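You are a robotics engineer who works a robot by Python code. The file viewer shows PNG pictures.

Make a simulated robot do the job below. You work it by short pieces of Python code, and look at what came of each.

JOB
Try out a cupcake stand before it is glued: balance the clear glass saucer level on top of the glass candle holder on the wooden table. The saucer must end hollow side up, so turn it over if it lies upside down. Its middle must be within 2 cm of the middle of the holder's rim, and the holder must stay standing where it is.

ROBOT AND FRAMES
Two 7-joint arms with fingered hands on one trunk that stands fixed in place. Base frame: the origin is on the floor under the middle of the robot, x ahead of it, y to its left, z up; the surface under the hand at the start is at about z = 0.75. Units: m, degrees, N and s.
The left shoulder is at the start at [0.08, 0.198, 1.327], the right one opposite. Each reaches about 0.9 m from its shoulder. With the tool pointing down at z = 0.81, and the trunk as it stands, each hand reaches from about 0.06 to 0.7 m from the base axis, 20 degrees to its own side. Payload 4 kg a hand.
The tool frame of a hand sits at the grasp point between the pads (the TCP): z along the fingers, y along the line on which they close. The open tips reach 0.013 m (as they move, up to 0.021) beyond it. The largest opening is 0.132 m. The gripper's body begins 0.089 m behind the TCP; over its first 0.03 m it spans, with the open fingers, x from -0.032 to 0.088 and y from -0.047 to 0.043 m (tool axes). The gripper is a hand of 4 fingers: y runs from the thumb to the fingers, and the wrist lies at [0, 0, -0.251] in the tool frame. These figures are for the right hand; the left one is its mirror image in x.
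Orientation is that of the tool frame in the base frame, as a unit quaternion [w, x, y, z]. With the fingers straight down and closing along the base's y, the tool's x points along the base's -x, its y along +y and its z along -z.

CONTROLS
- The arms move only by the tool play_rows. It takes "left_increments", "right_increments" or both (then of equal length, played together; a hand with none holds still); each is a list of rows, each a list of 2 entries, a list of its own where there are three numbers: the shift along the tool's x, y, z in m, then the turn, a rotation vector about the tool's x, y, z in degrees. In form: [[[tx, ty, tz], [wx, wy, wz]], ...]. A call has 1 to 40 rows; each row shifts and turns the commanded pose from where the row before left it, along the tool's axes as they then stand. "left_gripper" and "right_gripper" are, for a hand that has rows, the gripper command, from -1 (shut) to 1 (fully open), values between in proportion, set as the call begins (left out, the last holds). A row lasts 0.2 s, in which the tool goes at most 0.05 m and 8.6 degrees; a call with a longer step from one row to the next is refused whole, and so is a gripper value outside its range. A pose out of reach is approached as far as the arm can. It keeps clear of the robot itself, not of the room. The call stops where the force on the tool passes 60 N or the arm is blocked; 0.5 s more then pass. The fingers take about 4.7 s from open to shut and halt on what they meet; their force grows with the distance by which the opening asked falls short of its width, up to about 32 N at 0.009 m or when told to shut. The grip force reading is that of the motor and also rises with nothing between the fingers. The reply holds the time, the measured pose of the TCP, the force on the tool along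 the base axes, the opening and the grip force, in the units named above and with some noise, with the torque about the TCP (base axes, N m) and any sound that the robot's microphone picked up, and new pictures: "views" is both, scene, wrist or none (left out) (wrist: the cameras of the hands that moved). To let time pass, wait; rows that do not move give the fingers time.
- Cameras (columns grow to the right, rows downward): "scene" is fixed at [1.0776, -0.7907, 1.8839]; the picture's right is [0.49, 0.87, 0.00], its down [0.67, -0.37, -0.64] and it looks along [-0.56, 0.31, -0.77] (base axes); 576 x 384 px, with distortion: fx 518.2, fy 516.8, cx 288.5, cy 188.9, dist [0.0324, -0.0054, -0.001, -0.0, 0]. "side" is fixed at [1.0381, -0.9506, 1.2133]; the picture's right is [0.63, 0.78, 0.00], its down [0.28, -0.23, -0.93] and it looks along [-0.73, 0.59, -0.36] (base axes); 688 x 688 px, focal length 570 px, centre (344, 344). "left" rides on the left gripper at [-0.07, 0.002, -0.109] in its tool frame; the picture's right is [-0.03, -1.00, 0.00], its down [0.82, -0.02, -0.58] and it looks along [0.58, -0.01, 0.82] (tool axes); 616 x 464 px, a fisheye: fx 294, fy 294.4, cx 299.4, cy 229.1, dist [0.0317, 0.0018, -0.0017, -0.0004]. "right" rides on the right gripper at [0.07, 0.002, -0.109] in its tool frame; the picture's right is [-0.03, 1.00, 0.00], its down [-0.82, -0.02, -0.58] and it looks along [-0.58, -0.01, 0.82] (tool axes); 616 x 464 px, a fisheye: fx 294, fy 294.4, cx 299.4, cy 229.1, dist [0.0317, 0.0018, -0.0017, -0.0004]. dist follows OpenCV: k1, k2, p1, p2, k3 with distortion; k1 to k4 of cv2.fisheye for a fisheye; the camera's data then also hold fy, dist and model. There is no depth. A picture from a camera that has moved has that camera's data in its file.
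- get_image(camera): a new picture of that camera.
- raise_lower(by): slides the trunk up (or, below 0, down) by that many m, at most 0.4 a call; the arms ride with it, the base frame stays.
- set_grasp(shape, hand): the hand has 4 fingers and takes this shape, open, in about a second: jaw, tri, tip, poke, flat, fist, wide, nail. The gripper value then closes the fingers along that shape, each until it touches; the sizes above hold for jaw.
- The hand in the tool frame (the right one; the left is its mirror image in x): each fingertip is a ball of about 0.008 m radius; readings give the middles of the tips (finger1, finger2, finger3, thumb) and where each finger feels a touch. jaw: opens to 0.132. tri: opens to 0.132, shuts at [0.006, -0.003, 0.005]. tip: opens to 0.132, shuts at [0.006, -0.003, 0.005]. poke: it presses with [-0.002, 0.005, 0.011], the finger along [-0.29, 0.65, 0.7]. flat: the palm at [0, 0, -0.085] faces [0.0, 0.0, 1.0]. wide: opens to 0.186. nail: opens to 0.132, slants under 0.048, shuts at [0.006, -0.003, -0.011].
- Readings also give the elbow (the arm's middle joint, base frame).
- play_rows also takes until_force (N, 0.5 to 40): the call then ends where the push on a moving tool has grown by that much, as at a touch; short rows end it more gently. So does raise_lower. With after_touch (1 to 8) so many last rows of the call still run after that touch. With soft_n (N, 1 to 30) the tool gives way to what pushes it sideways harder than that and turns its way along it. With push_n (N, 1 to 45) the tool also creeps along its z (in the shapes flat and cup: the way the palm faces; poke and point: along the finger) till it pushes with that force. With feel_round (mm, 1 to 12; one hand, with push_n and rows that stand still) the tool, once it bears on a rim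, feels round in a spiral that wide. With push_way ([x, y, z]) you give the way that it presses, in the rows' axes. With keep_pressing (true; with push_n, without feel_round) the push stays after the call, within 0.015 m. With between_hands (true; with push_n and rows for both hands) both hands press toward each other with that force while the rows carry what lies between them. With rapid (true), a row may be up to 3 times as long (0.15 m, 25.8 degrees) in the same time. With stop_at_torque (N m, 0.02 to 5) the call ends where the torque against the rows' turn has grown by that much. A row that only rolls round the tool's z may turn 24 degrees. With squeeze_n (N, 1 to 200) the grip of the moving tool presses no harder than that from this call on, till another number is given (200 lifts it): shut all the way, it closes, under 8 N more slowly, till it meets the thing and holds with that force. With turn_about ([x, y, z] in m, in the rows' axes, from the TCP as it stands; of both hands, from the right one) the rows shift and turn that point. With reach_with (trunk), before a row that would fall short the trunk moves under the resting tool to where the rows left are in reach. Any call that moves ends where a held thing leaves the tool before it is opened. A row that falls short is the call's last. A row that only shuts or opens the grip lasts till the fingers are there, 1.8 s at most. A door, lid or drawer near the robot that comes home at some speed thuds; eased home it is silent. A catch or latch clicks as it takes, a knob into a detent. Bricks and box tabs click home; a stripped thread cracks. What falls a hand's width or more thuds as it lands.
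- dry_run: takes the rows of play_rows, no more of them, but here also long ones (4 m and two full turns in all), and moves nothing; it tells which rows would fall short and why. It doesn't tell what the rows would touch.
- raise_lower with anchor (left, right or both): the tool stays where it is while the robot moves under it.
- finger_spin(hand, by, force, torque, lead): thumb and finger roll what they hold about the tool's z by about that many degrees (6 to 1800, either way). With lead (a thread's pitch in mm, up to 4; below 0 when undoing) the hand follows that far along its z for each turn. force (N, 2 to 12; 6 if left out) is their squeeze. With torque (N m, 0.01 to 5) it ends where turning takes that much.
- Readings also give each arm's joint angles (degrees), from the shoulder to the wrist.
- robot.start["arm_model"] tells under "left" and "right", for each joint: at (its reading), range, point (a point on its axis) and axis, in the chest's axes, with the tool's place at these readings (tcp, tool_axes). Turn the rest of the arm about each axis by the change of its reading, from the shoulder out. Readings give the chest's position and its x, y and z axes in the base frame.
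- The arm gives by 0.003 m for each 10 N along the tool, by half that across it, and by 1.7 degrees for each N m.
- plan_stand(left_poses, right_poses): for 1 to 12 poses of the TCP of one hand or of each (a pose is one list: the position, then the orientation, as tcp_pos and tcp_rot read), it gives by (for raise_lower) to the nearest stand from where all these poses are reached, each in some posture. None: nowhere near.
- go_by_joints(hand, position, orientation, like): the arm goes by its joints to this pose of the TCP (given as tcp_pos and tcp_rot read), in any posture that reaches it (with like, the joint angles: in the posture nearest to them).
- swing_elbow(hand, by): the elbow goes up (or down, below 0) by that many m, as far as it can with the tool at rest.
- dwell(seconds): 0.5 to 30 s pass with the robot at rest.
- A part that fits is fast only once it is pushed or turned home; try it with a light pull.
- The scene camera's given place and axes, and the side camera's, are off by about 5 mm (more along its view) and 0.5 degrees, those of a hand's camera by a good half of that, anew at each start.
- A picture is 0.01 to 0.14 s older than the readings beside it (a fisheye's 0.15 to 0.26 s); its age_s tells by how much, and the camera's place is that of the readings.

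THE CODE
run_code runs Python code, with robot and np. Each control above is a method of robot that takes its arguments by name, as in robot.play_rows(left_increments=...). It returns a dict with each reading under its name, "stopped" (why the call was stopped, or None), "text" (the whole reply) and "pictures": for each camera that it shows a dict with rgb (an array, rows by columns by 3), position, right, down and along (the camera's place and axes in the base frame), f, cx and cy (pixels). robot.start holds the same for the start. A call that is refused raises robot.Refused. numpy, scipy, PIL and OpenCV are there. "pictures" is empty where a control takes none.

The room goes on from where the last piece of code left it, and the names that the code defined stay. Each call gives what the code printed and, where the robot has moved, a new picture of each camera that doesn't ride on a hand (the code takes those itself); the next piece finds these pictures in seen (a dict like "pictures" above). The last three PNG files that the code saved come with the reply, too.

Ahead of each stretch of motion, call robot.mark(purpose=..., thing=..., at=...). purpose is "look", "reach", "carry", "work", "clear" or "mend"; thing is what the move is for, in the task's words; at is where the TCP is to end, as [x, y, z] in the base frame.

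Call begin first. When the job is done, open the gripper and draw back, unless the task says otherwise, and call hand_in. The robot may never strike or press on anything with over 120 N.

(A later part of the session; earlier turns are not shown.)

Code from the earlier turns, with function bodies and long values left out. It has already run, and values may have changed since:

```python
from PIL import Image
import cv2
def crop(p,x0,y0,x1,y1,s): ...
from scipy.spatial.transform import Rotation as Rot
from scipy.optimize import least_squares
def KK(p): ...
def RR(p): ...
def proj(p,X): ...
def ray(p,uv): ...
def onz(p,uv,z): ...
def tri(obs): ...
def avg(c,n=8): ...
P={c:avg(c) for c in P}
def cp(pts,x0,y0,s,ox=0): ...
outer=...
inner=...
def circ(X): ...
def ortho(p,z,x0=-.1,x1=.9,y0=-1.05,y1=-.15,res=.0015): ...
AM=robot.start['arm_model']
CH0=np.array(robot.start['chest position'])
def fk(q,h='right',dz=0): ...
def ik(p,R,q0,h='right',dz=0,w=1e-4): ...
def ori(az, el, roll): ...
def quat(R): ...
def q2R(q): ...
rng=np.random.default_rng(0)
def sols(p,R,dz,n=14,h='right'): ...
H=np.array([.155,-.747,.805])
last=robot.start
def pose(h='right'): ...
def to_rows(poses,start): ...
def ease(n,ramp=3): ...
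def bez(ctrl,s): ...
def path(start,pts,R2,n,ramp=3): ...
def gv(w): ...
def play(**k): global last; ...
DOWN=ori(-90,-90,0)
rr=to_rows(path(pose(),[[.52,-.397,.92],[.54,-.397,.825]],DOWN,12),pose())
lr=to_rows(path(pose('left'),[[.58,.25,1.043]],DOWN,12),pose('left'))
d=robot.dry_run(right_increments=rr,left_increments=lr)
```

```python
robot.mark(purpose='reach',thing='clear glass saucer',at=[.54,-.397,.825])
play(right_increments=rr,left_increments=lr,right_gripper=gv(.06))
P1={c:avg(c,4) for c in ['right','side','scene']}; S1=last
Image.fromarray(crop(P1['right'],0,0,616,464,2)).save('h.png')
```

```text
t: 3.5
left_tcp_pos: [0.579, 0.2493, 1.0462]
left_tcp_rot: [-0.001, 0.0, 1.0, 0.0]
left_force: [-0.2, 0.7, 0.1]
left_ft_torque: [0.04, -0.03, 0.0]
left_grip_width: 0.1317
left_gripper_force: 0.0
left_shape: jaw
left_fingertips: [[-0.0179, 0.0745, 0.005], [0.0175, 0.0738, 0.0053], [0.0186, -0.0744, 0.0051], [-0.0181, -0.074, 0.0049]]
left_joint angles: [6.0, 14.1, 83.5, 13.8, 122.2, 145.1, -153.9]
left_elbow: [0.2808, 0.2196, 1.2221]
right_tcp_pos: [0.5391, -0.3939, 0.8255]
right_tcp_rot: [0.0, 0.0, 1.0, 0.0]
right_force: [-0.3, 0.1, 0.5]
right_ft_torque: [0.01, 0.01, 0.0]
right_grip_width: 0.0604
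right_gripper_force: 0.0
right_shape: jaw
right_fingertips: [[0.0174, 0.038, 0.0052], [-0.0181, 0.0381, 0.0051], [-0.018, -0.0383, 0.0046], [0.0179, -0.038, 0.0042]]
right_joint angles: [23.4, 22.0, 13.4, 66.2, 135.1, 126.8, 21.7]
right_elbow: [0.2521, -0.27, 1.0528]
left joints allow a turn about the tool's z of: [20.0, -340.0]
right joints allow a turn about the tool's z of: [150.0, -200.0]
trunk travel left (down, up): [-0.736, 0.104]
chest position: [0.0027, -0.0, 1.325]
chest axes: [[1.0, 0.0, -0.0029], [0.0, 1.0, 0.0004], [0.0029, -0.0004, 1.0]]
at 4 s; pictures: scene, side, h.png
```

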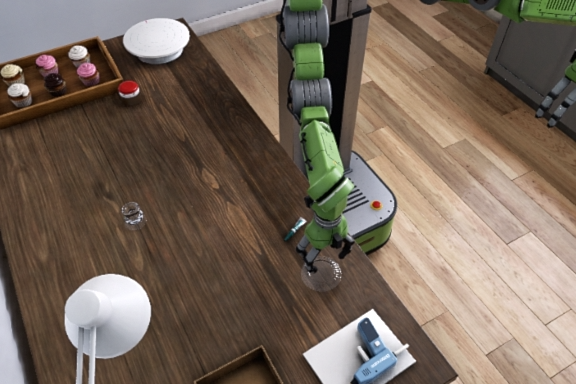

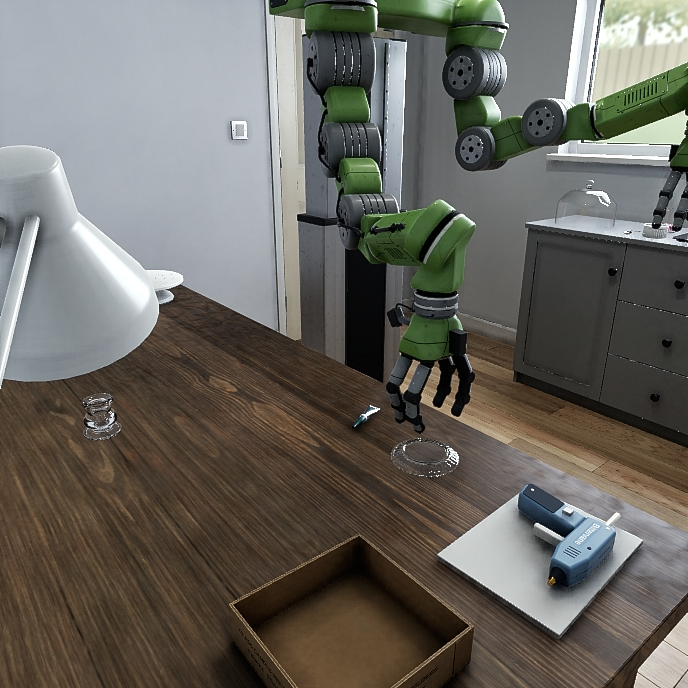

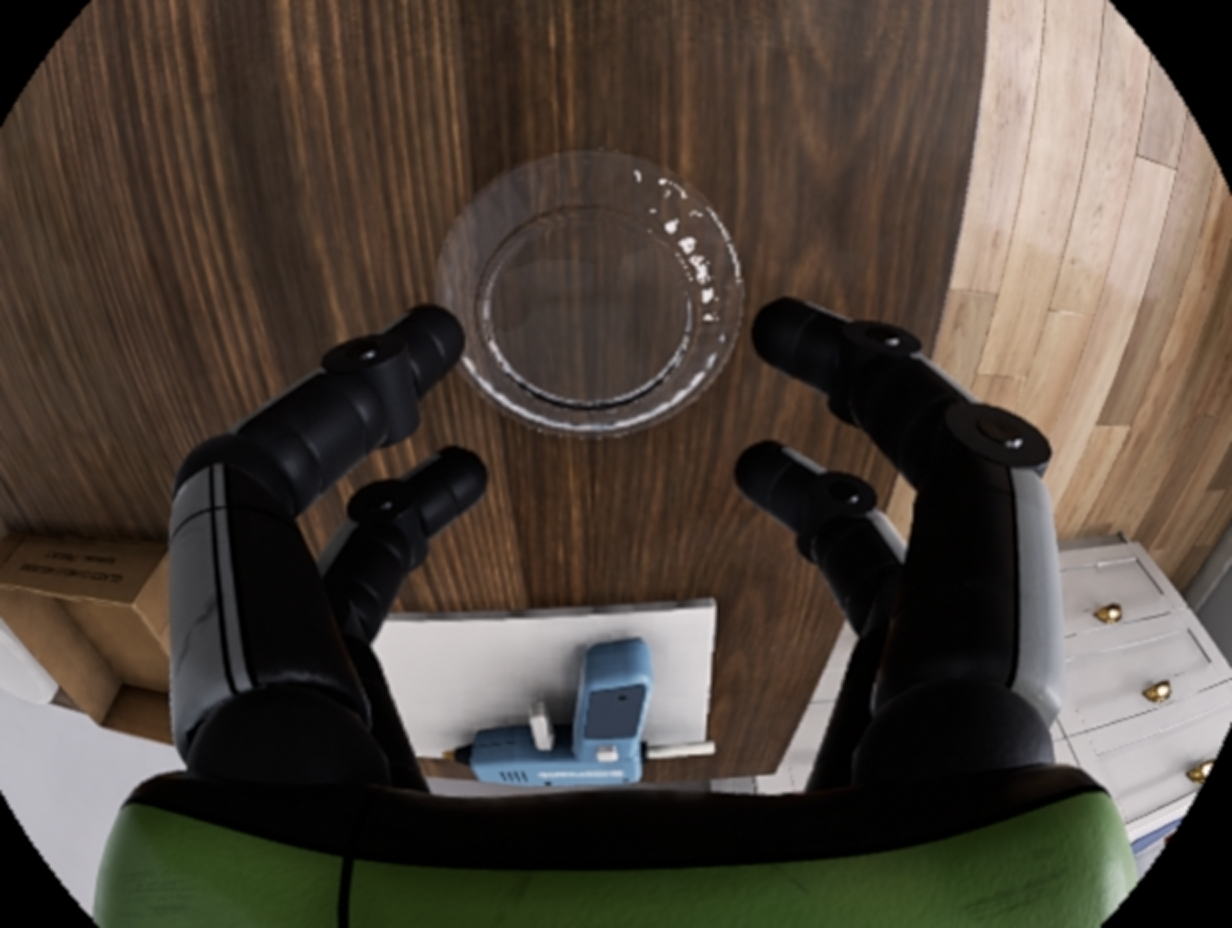

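```python
p=P1['right']
Image.fromarray(crop(p,205,65,385,230,6)).save('h.png')
def edge_pts(p,rows,x0,x1):
    g=p['rgb'].astype(float).mean(2);out=[]
    for r in rows:
        l=g[r-1:r+2,x0:x1].mean(0);d=np.diff(l);i=np.argmax(d);w=d[max(i-2,0):i+3].clip(0);out.append([x0+.5+(w*np.arange(max(i-2,0),i+3)[:len(w)]).sum()/w.sum(),r])
    return np.array(out)
e1=edge_pts(p,range(5,175,20),440,510);e0=edge_pts(P['right'],range(5,290,30),380,470)
for z in[.745,.75,.755]:
    print(z,onz(p,e1,z)[:,:2].T,onz(P['right'],e0,z)[:,:2].T,sep='\n')
```

```text
0.745
[[ 0.427   0.4412  0.4553  0.4696  0.4839  0.4986  0.5136  0.5293  0.5456]
 [-0.2658 -0.2656 -0.2657 -0.2659 -0.266  -0.266  -0.266  -0.266  -0.2659]]
[[ 0.1643  0.1957  0.2273  0.2595  0.2929  0.3283  0.3666  0.409   0.4571  0.5133]
 [-0.2655 -0.2652 -0.2659 -0.266  -0.2659 -0.2659 -0.266  -0.2658 -0.2663 -0.2662]]
0.75
[[ 0.4281  0.4419  0.4557  0.4695  0.4835  0.4978  0.5124  0.5276  0.5436]
 [-0.2692 -0.269  -0.2691 -0.2693 -0.2693 -0.2693 -0.2694 -0.2693 -0.2693]]
[[ 0.1652  0.196   0.2271  0.2587  0.2916  0.3264  0.3641  0.4058  0.453   0.5083]
 [-0.268  -0.2677 -0.2684 -0.2684 -0.2684 -0.2684 -0.2684 -0.2683 -0.2687 -0.2687]]
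0.755
[[ 0.4292  0.4426  0.456   0.4695  0.4831  0.4969  0.5112  0.526   0.5415]
 [-0.2725 -0.2723 -0.2725 -0.2726 -0.2727 -0.2727 -0.2728 -0.2727 -0.2727]]
[[ 0.166   0.1964  0.2269  0.258   0.2903  0.3245  0.3616  0.4025  0.449   0.5033]
 [-0.2704 -0.2701 -0.2708 -0.2709 -0.2709 -0.2709 -0.2709 -0.2708 -0.2712 -0.2711]]
at 4 s; pictures: h.png
```

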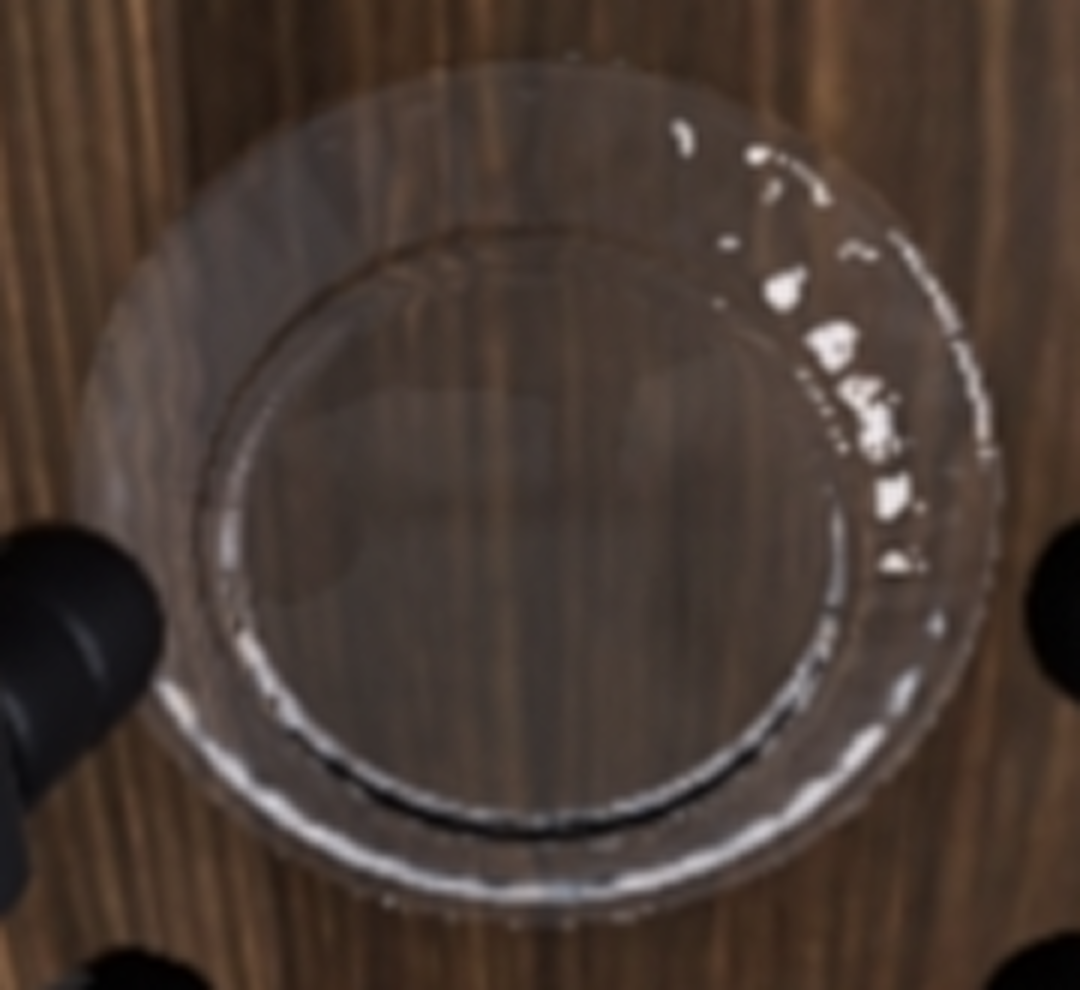

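```python
o1=cp([(73,490),(95,380),(160,245),(280,135),(420,75),(540,60),(660,78),(800,140),(900,232),(975,350),(1003,490),(985,610),(935,720),(830,830),(700,898),(540,925),(385,905),(260,843),(165,745)],205,65,6)
i1=cp([(228,540),(255,430),(330,330),(430,270),(540,255),(680,290),(800,380),(838,540),(825,650),(770,735),(660,805),(540,828),(420,805),(320,745),(245,645)],205,65,6)
i1b=cp([(198,530),(222,430),(300,320),(400,250),(520,228),(640,250),(830,350),(875,520),(860,630)],205,65,6)
for z in [.745,.748,.751]: print(z,circ(onz(p,o1,z)),circ(onz(P['right'],outer['right'],z)))
for z in [.754,.757,.76]: print(z,circ(onz(p,i1,z)),circ(onz(p,i1b,z)),circ(onz(P['right'],inner['right'],z)))
def tipdraw(p,S,s=8,hw=28):
    T=np.array(S['right_fingertips'])@q2R(S['right_tcp_rot']).T+S['right_tcp_pos'];ims=[]
    for t in T:
        c=proj(p,t)[0];x0,y0=int(c[0])-hw,int(c[1])-hw
        im=(255*(crop(p,x0,y0,x0+2*hw,y0+2*hw,s)/255.)**.55).astype(np.uint8)
        d=t-p['position'];L=np.linalg.norm(d);d/=L;a=np.cross(d,[1,0,0]);a/=np.linalg.norm(a);b=np.cross(d,a)
        for th in np.linspace(0,6.28,24):
            u=(proj(p,t+.008*(a*np.cos(th)+b*np.sin(th)))[0]-[x0,y0]+.5)*s;cv2.circle(im,(int(u[0]),int(u[1])),1,(0,255,0),-1)
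        ims.append(im)
    return np.hstack(ims)
Image.fromarray(np.vstack([tipdraw(P['right'],robot.start,6),tipdraw(p,S1,6)])).save('a.png')
```

```text
0.745 [ 0.5392 -0.3989  0.0533  0.0003] [ 0.5438 -0.3972  0.0523  0.0007]
0.748 [ 0.5381 -0.3988  0.0524  0.0003] [ 0.5405 -0.3973  0.0518  0.0007]
0.751 [ 0.537  -0.3987  0.0516  0.0002] [ 0.5372 -0.3975  0.0513  0.0007]
0.754 [ 0.5388 -0.3988  0.0339  0.0004] [ 0.5389 -0.3984  0.0371  0.0007] [ 0.542  -0.3971  0.0324  0.0005]
0.757 [ 0.5376 -0.3987  0.0333  0.0003] [ 0.5378 -0.3984  0.0365  0.0007] [ 0.5386 -0.3973  0.0321  0.0005]
0.76 [ 0.5364 -0.3986  0.0327  0.0003] [ 0.5366 -0.3983  0.0359  0.0007] [ 0.5353 -0.3975  0.0317  0.0005]
at 4 s; pictures: a.png
```

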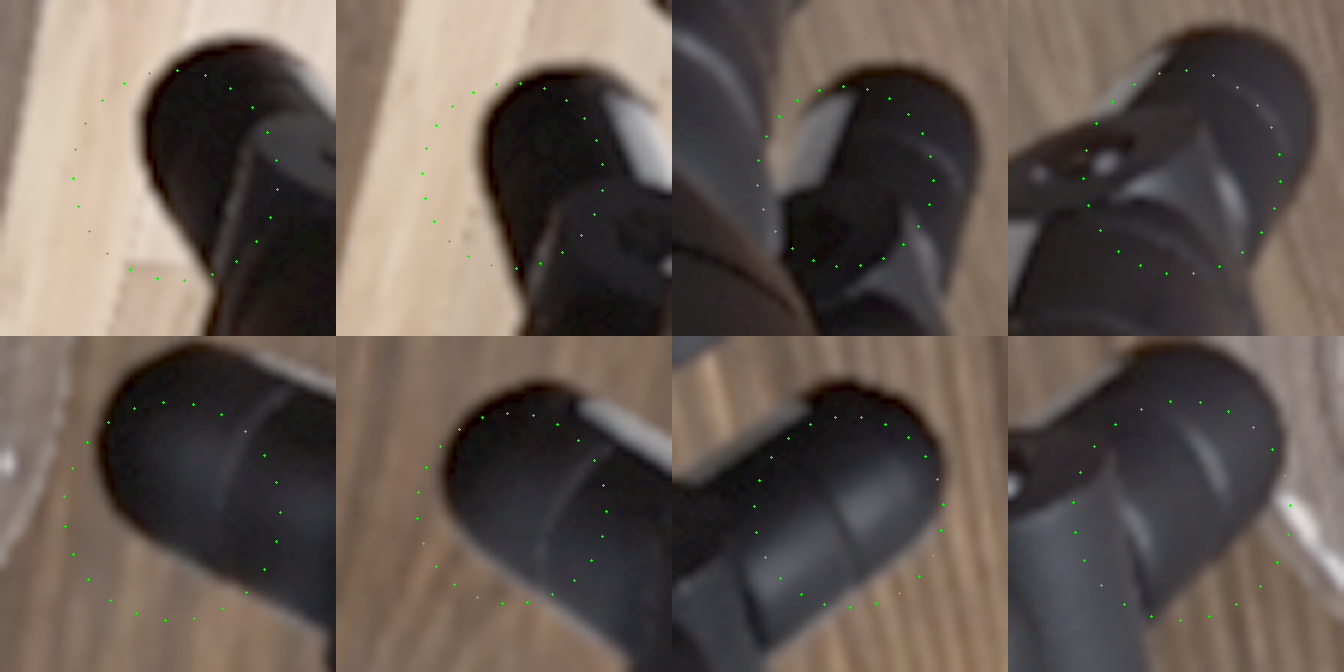

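```python
for i in range(4):
    r=robot.get_image(camera='right');q=r['pictures']['right'];print(list(r.keys()) if i==0 else '',q['position'],q['right'],q['down'],q['along'])
print(P['right']['position'],P['right']['along'],p['position'])
def tipobs(p,S,cs,row):
    T=np.array(S['right_fingertips'])@q2R(S['right_tcp_rot']).T+S['right_tcp_pos'];o=[]
    for i,t in enumerate(T):
        c=proj(p,t)[0];x0,y0=int(c[0])-28,int(c[1])-28
        o.append((np.array(cs[i])-[336*i,336*row])/6-.5+[x0,y0])
    return np.array(o)
TO=np.vstack([tipobs(P['right'],robot.start,[(238,138),(569,156),(894,152),(1220,124)],0),tipobs(p,S1,[(204,451),(537,477),(850,475),(1178,449)],1)])
TT=np.vstack([robot.start['right_fingertips'],S1['right_fingertips']])
camT={k:v for k,v in p.items() if k!='rgb'};camT['position']=np.array([.07,.002,-.109])
for k in['right','down','along']:camT[k]=DOWN.T@(p[k]+P['right'][k])/2
print(camT);print(TO-proj(camT,TT))
```

```text
['stopped', 'text', 'taken', 'pictures'] [ 0.4677 -0.3936  0.9348] [0.0253 0.9997 0.001 ] [ 0.8158 -0.0213  0.5779] [ 0.5777 -0.0138 -0.8161]
 [ 0.4677 -0.3936  0.9348] [0.0253 0.9997 0.001 ] [ 0.8158 -0.0213  0.5779] [ 0.5777 -0.0138 -0.8161]
 [ 0.4677 -0.3936  0.9348] [0.0253 0.9997 0.001 ] [ 0.8158 -0.0213  0.5779] [ 0.5777 -0.0138 -0.8161]
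 [ 0.4677 -0.3936  0.9348] [0.0253 0.9997 0.001 ] [ 0.8158 -0.0213  0.5779] [ 0.5777 -0.0138 -0.8161]
[ 0.2165 -0.413   1.0423] [ 0.5778 -0.0155 -0.816 ] [ 0.4677 -0.3936  0.9348]
{'position': array([ 0.07 ,  0.002, -0.109]), 'right': array([-0.0253,  0.9997,  0.    ]), 'down': array([-0.8158, -0.0207, -0.578 ]), 'along': array([-0.5777, -0.0146,  0.816 ]), 'f': 294.0, 'cx': 299.4, 'cy': 229.1, 'fy': 294.4, 'dist': array([ 0.0317,  0.0018, -0.0017, -0.0004]), 'model': 'fisheye', 'age_s': 0.182}
[[ 6.7103 -5.6883]
 [ 5.8041 -2.1235]
 [ 3.6015 -3.3136]
 [ 1.2537 -7.0632]
 [ 8.1732 -7.4772]
 [ 6.7267 -3.498 ]
 [ 3.7693 -4.3559]
 [ 3.4009 -7.8437]]
at 4 s; pictures: none, as the robot has not moved
```

```python
def orth(p):
    U,_,V=np.linalg.svd(RR(p));return U@V
def corr(p,x):
    R=orth(p);q=dict(p);q['position']=p['position']+R.T@x[:3]
    R2=Rot.from_rotvec(x[3:6]).as_matrix().T@R
    q['right'],q['down'],q['along']=R2;return q
s=least_squares(lambda x:np.r_[(proj(corr(camT,x),TT)-TO).ravel()/1.,x[:3]/.003,x[3:]/.005],np.zeros(6),x_scale=.003)
XR=s.x;print(XR,s.fun)
def hp(im):
    g=np.log(im.astype(np.float32).mean(2)+8);return cv2.GaussianBlur(g,(0,0),1.)-cv2.GaussianBlur(g,(0,0),6)
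def match(pa,pb,z=.75,res=.0015,hw=24,sr=14,thr=.6,box=(-.1,.9,-1.05,-.28)):
    x0,x1,y0,y1=box
    A=ortho(pa,z,x0,x1,y0,y1,res);B=ortho(pb,z,x0,x1,y0,y1,res);a,b=hp(A),hp(B);out=[]
    wood=lambda I:(I[...,0].astype(int)>I[...,2].astype(int)+4)&(I[...,0]>I[...,1])&(I[...,0]<170)&(I[...,0]>22)
    ma,mb=wood(A),wood(B)
    for i in range(hw+sr,a.shape[0]-hw-sr,16):
        for j in range(hw+sr,a.shape[1]-hw-sr,16):
            if ma[i-hw:i+hw,j-hw:j+hw].mean()<.985 or mb[i-hw-6:i+hw+6,j-hw-6:j+hw+6].mean()<.985: continue
            m=cv2.matchTemplate(b[i-hw-sr:i+hw+sr,j-hw-sr:j+hw+sr],a[i-hw:i+hw,j-hw:j+hw],cv2.TM_CCOEFF_NORMED)
            u,v=np.unravel_index(m.argmax(),m.shape)
            if m[u,v]<thr or min(u,v)<2 or max(u,v)>2*sr-2: continue
            cu=2*m[u,v]-m[u-1,v]-m[u+1,v];cv_=2*m[u,v]-m[u,v-1]-m[u,v+1]
            if cu<.008: continue
            du=u-sr+(m[u+1,v]-m[u-1,v])/2/cu;dv=v-sr+(m[u,v+1]-m[u,v-1])/2/cv_
            Xa=np.array([x1-i*res,y1-j*res,z]);Xb=Xa-[du*res,dv*res,0]
            out.append(np.r_[proj(pa,Xa)[0],proj(pb,Xb)[0],Xa[:2],(Xb-Xa)[:2]])
    return np.array(out).reshape(-1,8)
V={'side':P['side'],'scene':P['scene'],'left':P['left'],'r0':P['right'],'r1':P1['right']}
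M={}
import itertools
for a,b in itertools.combinations(V,2):
    M[a,b]=m=match(V[a],V[b]);print(a,b,len(m),np.median(m[:,6:],0) if len(m) else '',m[:,6:].std(0) if len(m) else '')
def bundle(zprior=(.75,.02)):
    rs=[k for k in V if k[0]=='r']
    def cams(x):
        C={'side':corr(V['side'],x[7:13]),'scene':corr(V['scene'],x[13:19]),'left':corr(V['left'],x[19:25])}
        for i,k in enumerate(rs):C[k]=corr(V[k],x[1:7]+x[25+6*i:31+6*i])
        return C
    sg=np.r_[[.003]*3,[.005]*3,[.005,.005,.01],[.009]*3,[.005,.005,.01],[.009]*3,[.003]*3,[.005]*3,([.001]*3+[.001]*3)*len(rs)]
    def f(x):
        C=cams(x);z=.75+x[0];r=[(proj(corr(camT,x[1:7]),TT)-TO).ravel()/1.,x[1:]/sg,[(z-zprior[0])/zprior[1]]]
        for (a,b),m in M.items():
            if len(m):
                e=((onz(C[a],m[:,:2],z)-onz(C[b],m[:,2:4],z))[:,:2]/[.0015,.0007]).ravel();r.append(np.sign(e)*np.sqrt(np.log1p(e**2)))
        return np.concatenate(r)
    s=least_squares(f,np.zeros(25+6*len(rs)),x_scale=.003,max_nfev=60)
    print('z',.75+s.x[0],'cost',s.cost,len(s.fun));print(s.x[1:].reshape(-1,6));return cams(s.x),.75+s.x[0],s.x[1:7]
C,ZT,XR=bundle()
print('edge',onz(C['r1'],e1,ZT)[:,1],onz(C['r0'],e0,ZT)[:,1])
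for dz in [0,.002,.004]:print(dz,circ(onz(C['r1'],o1,ZT+dz)),[circ(onz(C[k],outer[c],ZT+dz))[:3] for k,c in [('r0','right'),('left','left'),('side','side'),('scene','scene')]])
for dz in [.008,.010,.012]:print(dz,circ(onz(C['r1'],i1,ZT+dz)),[circ(onz(C[k],inner[c],ZT+dz))[:3] for k,c in [('r0','right'),('left','left'),('side','side'),('scene','scene')]])
```

```text
[-0.0024  0.0025  0.0028  0.0013 -0.0009 -0.0022] [ 0.7584  0.3758  0.9334 -1.8389 -1.7985 -1.0722  0.7984  0.6552 -0.8244  1.4315 -0.3087 -0.7864 -0.2999 -0.1505  0.6111  1.0781 -0.798   0.8194
  0.9353  0.2559 -0.1859 -0.4471]
side scene 325 [-0.0144  0.0029] [0.0046 0.0018]
side left 154 [ 0.0016 -0.0002] [0.0011 0.0006]
side r0 172 [-0.0073 -0.0005] [0.0016 0.0008]
side r1 14 [-0.0075 -0.0026] [0.0027 0.0004]
scene left 122 [ 0.0136 -0.0031] [0.0017 0.0012]
scene r0 130 [ 0.0077 -0.0043] [0.0017 0.0006]
scene r1 17 [ 0.0051 -0.0063] [0.0024 0.0002]
left r0 62 [-0.0075 -0.0003] [0.0015 0.0006]
left r1 13 [-0.0079 -0.0025] [0.001  0.0003]
r0 r1 11 [ 0.     -0.0018] [0.0011 0.0005]
z 0.7502568548282155 cost 148.66971846996498 2093
[[-0.0027  0.002   0.0028 -0.0019  0.0009 -0.0017]
 [-0.0023  0.0013  0.0012  0.0023 -0.0031 -0.0018]
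 [-0.0029  0.0037  0.0034 -0.0055  0.0012  0.0021]
 [ 0.0034  0.0036 -0.0018 -0.0033 -0.0048 -0.0027]
 [-0.0005  0.0001  0.0002 -0.0001  0.0001  0.0003]
 [ 0.0012 -0.0001  0.0001 -0.0001  0.0001 -0.0003]]
edge [-0.272  -0.2718 -0.2719 -0.272  -0.272  -0.2719 -0.272  -0.2718 -0.2717] [-0.2721 -0.2717 -0.2724 -0.2724 -0.2722 -0.2722 -0.2721 -0.2718 -0.2721 -0.2719]
0 [ 0.5405 -0.4002  0.0515  0.0002] [array([ 0.5413, -0.4003,  0.0514]), array([ 0.5377, -0.4018,  0.0506]), array([ 0.5367, -0.3977,  0.0516]), array([ 0.5392, -0.3993,  0.0504])]
0.002 [ 0.5398 -0.4002  0.0509  0.0002] [array([ 0.5391, -0.4004,  0.051 ]), array([ 0.5385, -0.4002,  0.0504]), array([ 0.5389, -0.4001,  0.0514]), array([ 0.5402, -0.3999,  0.0503])]
0.004 [ 0.539  -0.4001  0.0504  0.0002] [array([ 0.5369, -0.4005,  0.0507]), array([ 0.5392, -0.3987,  0.0501]), array([ 0.541 , -0.4025,  0.0511]), array([ 0.5411, -0.4006,  0.0502])]
0.008 [ 0.5403 -0.4001  0.0329  0.0003] [array([ 0.5405, -0.4002,  0.0319]), array([ 0.5386, -0.4037,  0.0309]), array([ 0.5357, -0.3978,  0.0317]), array([ 0.538 , -0.3991,  0.032 ])]
0.01 [ 0.5395 -0.4001  0.0325  0.0003] [array([ 0.5383, -0.4003,  0.0317]), array([ 0.5394, -0.4021,  0.0308]), array([ 0.5379, -0.4002,  0.0315]), array([ 0.539 , -0.3998,  0.0319])]
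0.012 [ 0.5387 -0.4     0.0321  0.0003] [array([ 0.536 , -0.4004,  0.0315]), array([ 0.5402, -0.4005,  0.0306]), array([ 0.5401, -0.4027,  0.0314]), array([ 0.5399, -0.4006,  0.0319])]
at 4 s; pictures: none, as the robot has not moved
```

```python
robot.mark(purpose='reach',thing='clear glass saucer',at=[.5395,-.400,.769])
rows=[[[-.0005,-.003,.012],[0,0,0]],[[-.0005,-.0023,.015],[0,0,0]],[[0,0,.012],[0,0,0]],[[0,0,.007],[0,0,0]]]+[[[0,0,.002],[0,0,0]]]*8
play(right_increments=rows,until_force=2.0)
P2={c:avg(c,4) for c in ['right','side']}; S2=last
Image.fromarray(crop(P2['right'],0,0,616,464,2)).save('h.png')
Image.fromarray(crop(P2['side'],360,380,490,490,8)).save('a.png')
```

```text
t: 6.6
left_tcp_pos: [0.5801, 0.2484, 1.0445]
left_tcp_rot: [-0.001, 0.0, 1.0, 0.0]
left_force: [-0.5, 0.5, -0.3]
left_ft_torque: [0.04, -0.02, 0.01]
left_grip_width: 0.1317
left_gripper_force: 0.1
left_shape: jaw
left_fingertips: [[-0.0179, 0.0745, 0.005], [0.0175, 0.0738, 0.0053], [0.0186, -0.0744, 0.0051], [-0.0181, -0.074, 0.0049]]
left_joint angles: [6.0, 13.8, 83.8, 13.8, 122.1, 145.2, -153.9]
left_elbow: [0.2808, 0.2196, 1.2221]
right_tcp_pos: [0.5394, -0.4005, 0.7766]
right_tcp_rot: [-0.001, 0.0, 1.0, 0.0]
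right_force: [0.7, 0.0, 0.8]
right_ft_torque: [-0.05, 0.02, 0.01]
right_grip_width: 0.0598
right_gripper_force: 0.0
right_shape: jaw
right_fingertips: [[0.0174, 0.038, 0.0052], [-0.0181, 0.0381, 0.0051], [-0.018, -0.0383, 0.0046], [0.0179, -0.038, 0.0042]]
right_touch: [-, -, -, [0.0182, -0.0423, 0.0143]]
right_joint angles: [23.8, 25.8, 6.7, 60.1, 142.9, 113.1, 29.1]
right_elbow: [0.2566, -0.2762, 1.0527]
right joints allow a turn about the tool's z of: [140.0, -200.0]
trunk travel left (down, up): [-0.735, 0.105]
chest position: [0.0028, -0.0002, 1.325]
chest axes: [[1.0, 0.0, -0.0029], [0.0, 1.0, 0.0005], [0.0029, -0.0005, 1.0]]
stopped in row 8 (right hand): the force on the tool changed by as much as was asked; the commanded pose now lies on the row's line, as far along as the tool got
at 7 s; pictures: scene, side, h.png, a.png
```

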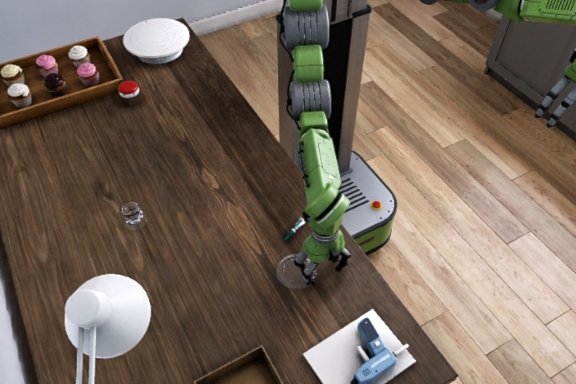

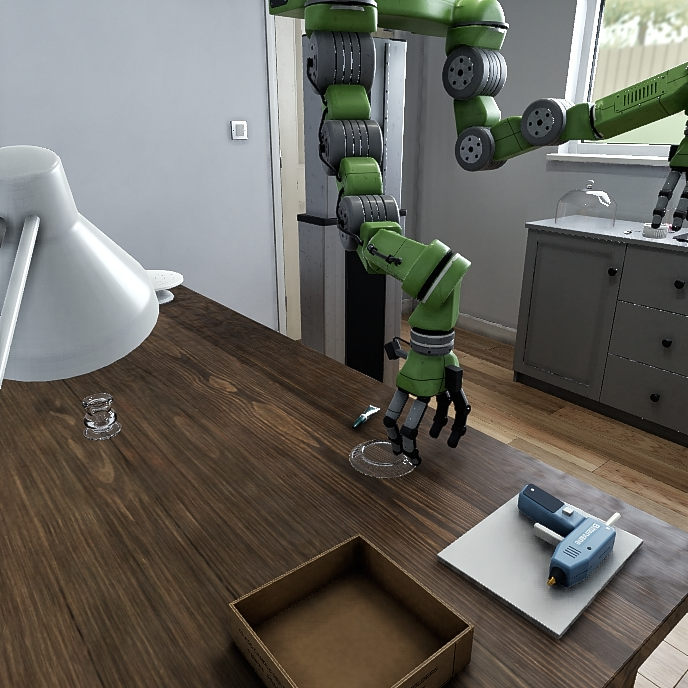

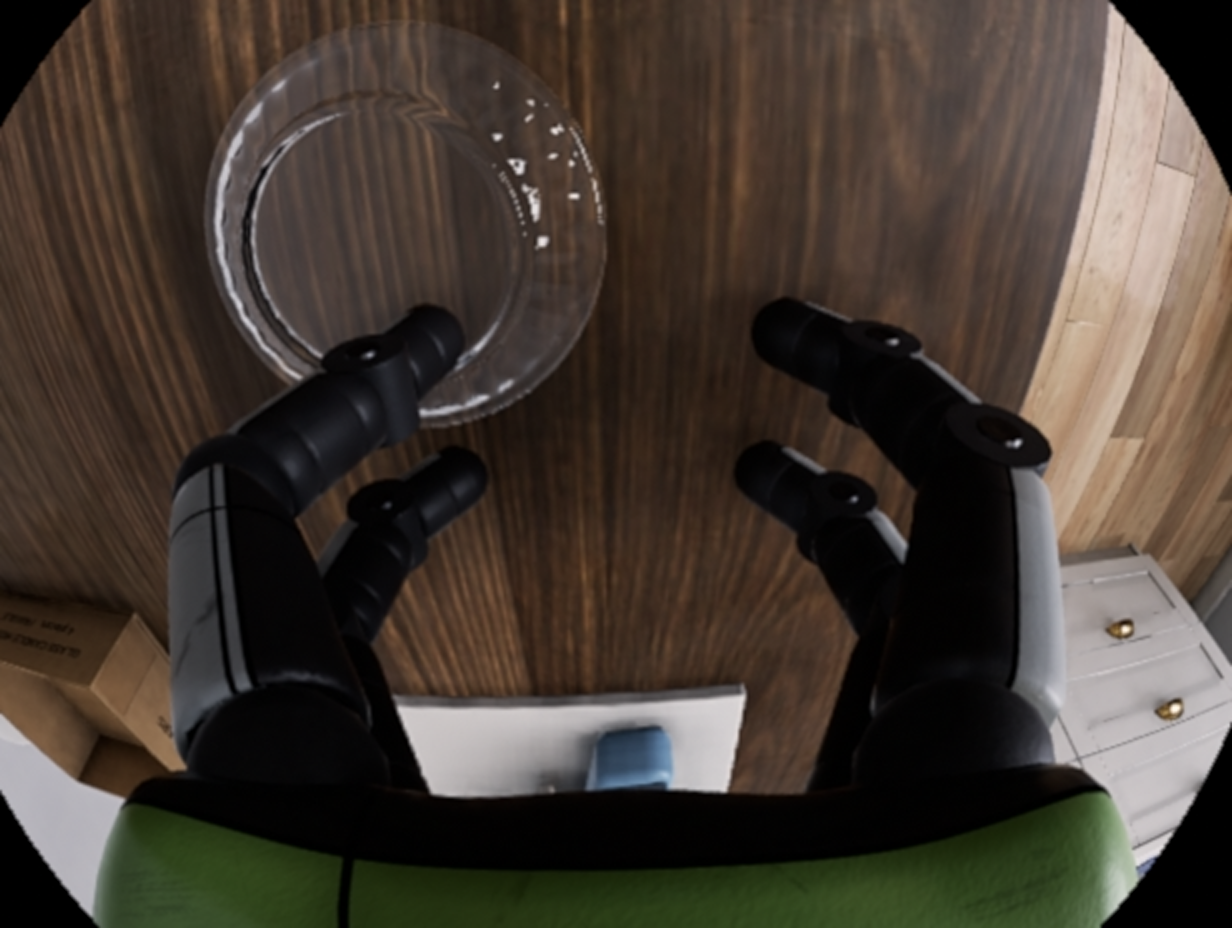

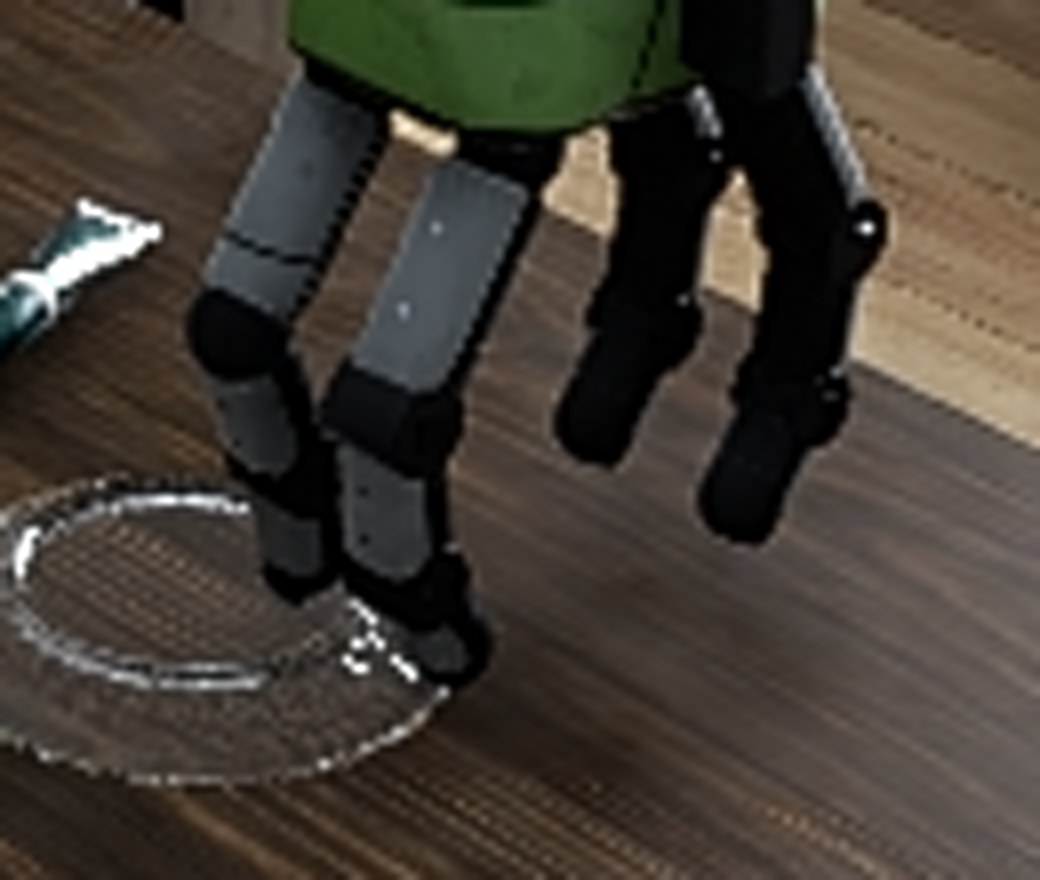

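```python
c2=corr(P2['right'],XR)
o2=cp([(206,215),(222,135),(270,66),(330,32),(400,20),(470,35),(540,78),(590,145),(607,230),(592,315),(545,380),(490,415),(440,427),(285,378),(230,305)],0,0,2)
i2=cp([(250,220),(265,165),(310,122),(380,106),(450,122),(500,170),(525,240),(510,315),(470,358),(310,365),(268,305)],0,0,2)
print(circ(onz(c2,o2,.752)),circ(onz(c2,i2,.76)))
print(onz(c2,edge_pts(P2['right'],range(5,175,20),500,570),.75)[:,1])
Image.fromarray(np.hstack([crop(P2['side'],338,420,428,490,8),crop(P2['side'],70,380,140,450,8)])).save('a.png')
rim_s=cp([(818,180),(835,145),(900,115),(990,103),(1045,118),(1063,148),(1035,185),(950,212),(850,215)],70,380,8,720)
rim_c=cp([(818,245),(835,203),(880,175),(930,168),(975,188),(997,230),(975,268),(925,295),(870,303),(830,280)],105,185,10,650)
for z in [.795,.80,.805,.81]:print(z,circ(onz(C['side'],rim_s,z)),circ(onz(C['scene'],rim_c,z)))
ft=cp([(826,425),(850,463),(930,482),(1020,470),(1090,435),(1130,385),(1110,342)],70,380,8,720)
print(circ(onz(C['side'],ft,.751)))
Image.fromarray(np.hstack([crop(P['left'],510,290,560,340,12),crop(P['right'],0,25,60,85,10)])).save('b.png')
```

```text
[ 0.5041 -0.4497  0.0509  0.0004] [ 0.5047 -0.4503  0.0333  0.0008]
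[-0.2712 -0.2711 -0.271  -0.2712 -0.2711 -0.2713 -0.2712 -0.2714 -0.2713]
0.795 [ 0.1331 -0.7439  0.0252  0.0013] [ 0.1467 -0.7491  0.0226  0.0006]
0.8 [ 0.1439 -0.7464  0.0249  0.0013] [ 0.151  -0.7493  0.0225  0.0006]
0.805 [ 0.1548 -0.7489  0.0246  0.0013] [ 0.1553 -0.7495  0.0224  0.0006]
0.81 [ 0.1656 -0.7514  0.0243  0.0013] [ 0.1596 -0.7497  0.0223  0.0006]
[ 0.1578 -0.7495  0.0295  0.0011]
at 7 s; pictures: a.png, b.png
```

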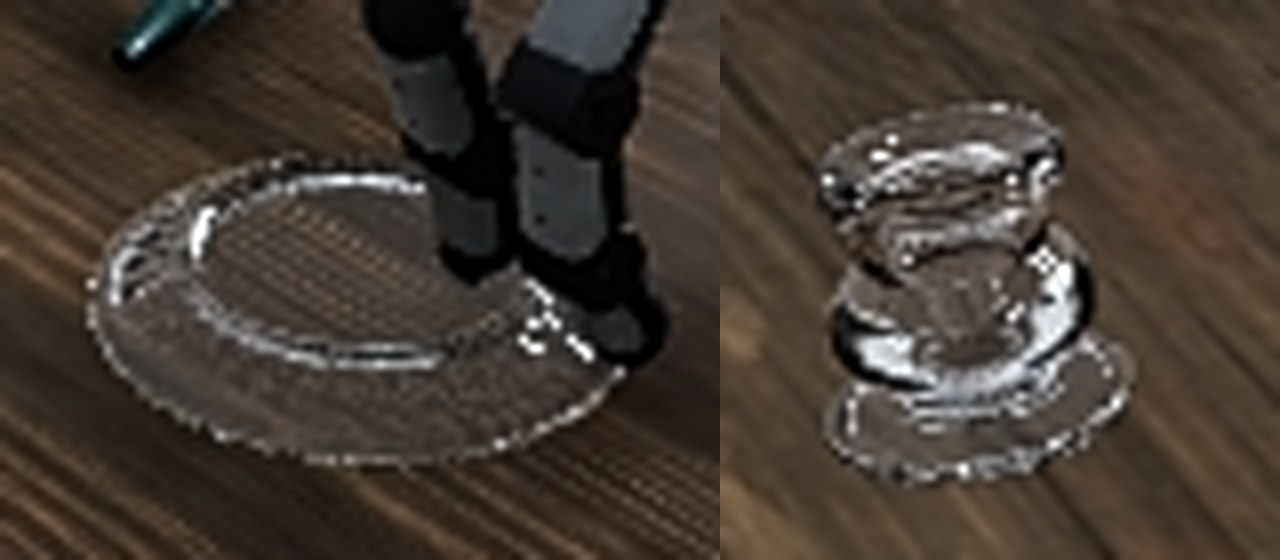

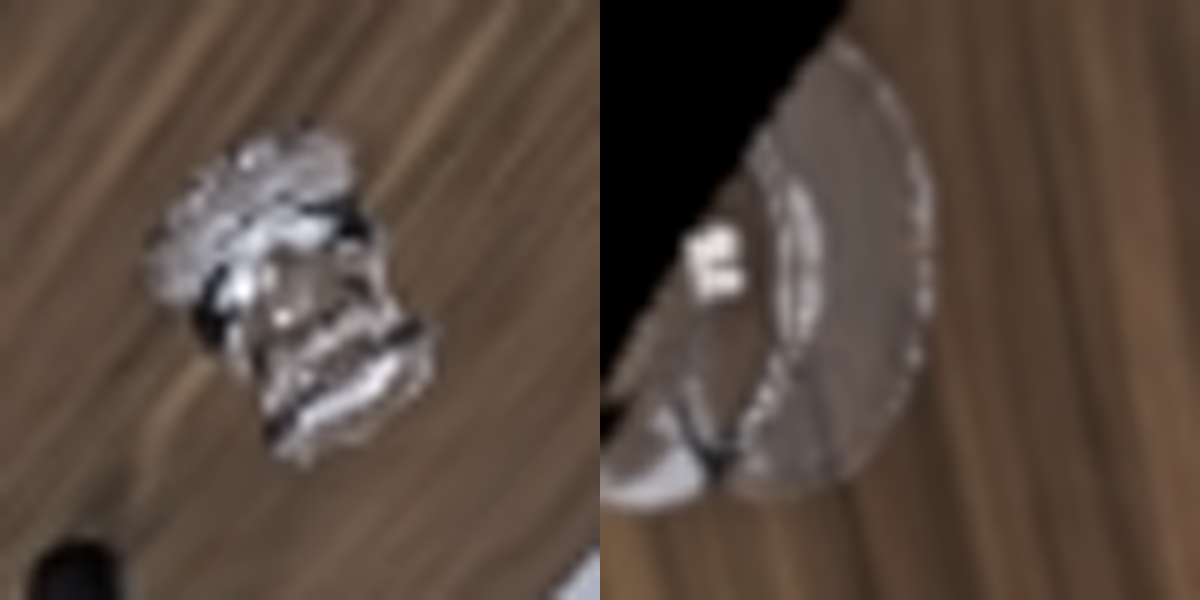

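```python
def tcp_from_cam(p,R): return p['position']-R@np.array([.07,.002,-.109])
t0=tcp_from_cam(P2['right'],DOWN);print(t0)
g=np.array([.5043,-.450,.781])
robot.mark(purpose='mend',thing='clear glass saucer',at=[.5043,-.450,.771])
st=(t0,DOWN)
play(right_increments=to_rows(path(st,[t0+[0,0,.022],g+[0,0,.018],g],DOWN,7,2),st))
q=avg('right',2);Image.fromarray(crop(q,0,0,616,464,2)).save('a.png')
play(right_increments=[[[0,0,.002],[0,0,0]]]*8,until_force=2.0)
P3={c:avg(c,4) for c in ['right','side']}; S3=last
Image.fromarray(crop(P3['right'],0,0,616,464,2)).save('h.png')
```

```text
[ 0.5401 -0.3994  0.776 ]
t: 8.3
left_tcp_pos: [0.5801, 0.2482, 1.0447]
left_tcp_rot: [-0.001, 0.0, 1.0, 0.0]
left_force: [0.1, -0.1, 0.8]
left_ft_torque: [-0.02, 0.01, -0.01]
left_grip_width: 0.1317
left_gripper_force: 0.1
left_shape: jaw
left_fingertips: [[-0.0179, 0.0745, 0.005], [0.0175, 0.0738, 0.0053], [0.0186, -0.0744, 0.0051], [-0.0181, -0.074, 0.0049]]
left_joint angles: [6.0, 13.9, 83.8, 13.8, 122.1, 145.2, -153.9]
left_elbow: [0.2808, 0.2196, 1.2221]
right_tcp_pos: [0.5053, -0.45, 0.7815]
right_tcp_rot: [0.0, 0.0, 1.0, 0.001]
right_force: [0.5, 0.2, 0.0]
right_ft_torque: [0.0, 0.01, 0.02]
right_grip_width: 0.0597
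right_gripper_force: 0.0
right_shape: jaw
right_fingertips: [[0.0174, 0.038, 0.0052], [-0.0181, 0.0381, 0.0051], [-0.018, -0.0383, 0.0046], [0.0179, -0.038, 0.0042]]
right_joint angles: [30.9, 23.2, 8.7, 62.3, 141.7, 115.6, 20.7]
right_elbow: [0.2386, -0.295, 1.0468]
right joints allow a turn about the tool's z of: [150.0, -190.0]
trunk travel left (down, up): [-0.735, 0.105]
chest position: [0.0026, -0.0004, 1.325]
chest axes: [[1.0, 0.0, -0.0028], [0.0, 1.0, 0.0007], [0.0028, -0.0007, 1.0]]
t: 10.1
left_tcp_pos: [0.5803, 0.2482, 1.0446]
left_tcp_rot: [-0.001, 0.0, 1.0, 0.0]
left_force: [0.5, -0.3, -0.3]
left_ft_torque: [0.01, 0.02, 0.02]
left_grip_width: 0.1317
left_gripper_force: 0.1
left_shape: jaw
left_fingertips: [[-0.0179, 0.0745, 0.005], [0.0175, 0.0738, 0.0053], [0.0186, -0.0744, 0.0051], [-0.0181, -0.074, 0.0049]]
left_joint angles: [6.0, 13.9, 83.8, 13.8, 122.1, 145.2, -153.9]
left_elbow: [0.2808, 0.2196, 1.2221]
right_tcp_pos: [0.5054, -0.45, 0.7721]
right_tcp_rot: [-0.001, 0.0, 1.0, 0.001]
right_force: [0.0, -0.5, -0.8]
right_ft_torque: [-0.03, 0.01, -0.02]
right_grip_width: 0.06
right_gripper_force: 0.1
right_shape: jaw
right_fingertips: [[0.0178, 0.0397, 0.0043], [-0.0181, 0.0381, 0.0051], [-0.0182, -0.0387, 0.0049], [0.0179, -0.038, 0.0042]]
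right_touch: [[0.0135, 0.0395, 0.0146], -, -, -]
right_joint angles: [30.9, 23.7, 7.7, 61.3, 142.9, 113.3, 21.9]
right_elbow: [0.2386, -0.295, 1.0468]
right joints allow a turn about the tool's z of: [150.0, -200.0]
trunk travel left (down, up): [-0.735, 0.105]
chest position: [0.0028, -0.0004, 1.325]
chest axes: [[1.0, 0.0, -0.0029], [0.0, 1.0, 0.0007], [0.0029, -0.0007, 1.0]]
stopped in row 7 (right hand): the force on the tool changed by as much as was asked; the commanded pose now lies on the row's line, as far along as the tool got
at 10 s; pictures: scene, side, a.png, h.png
```

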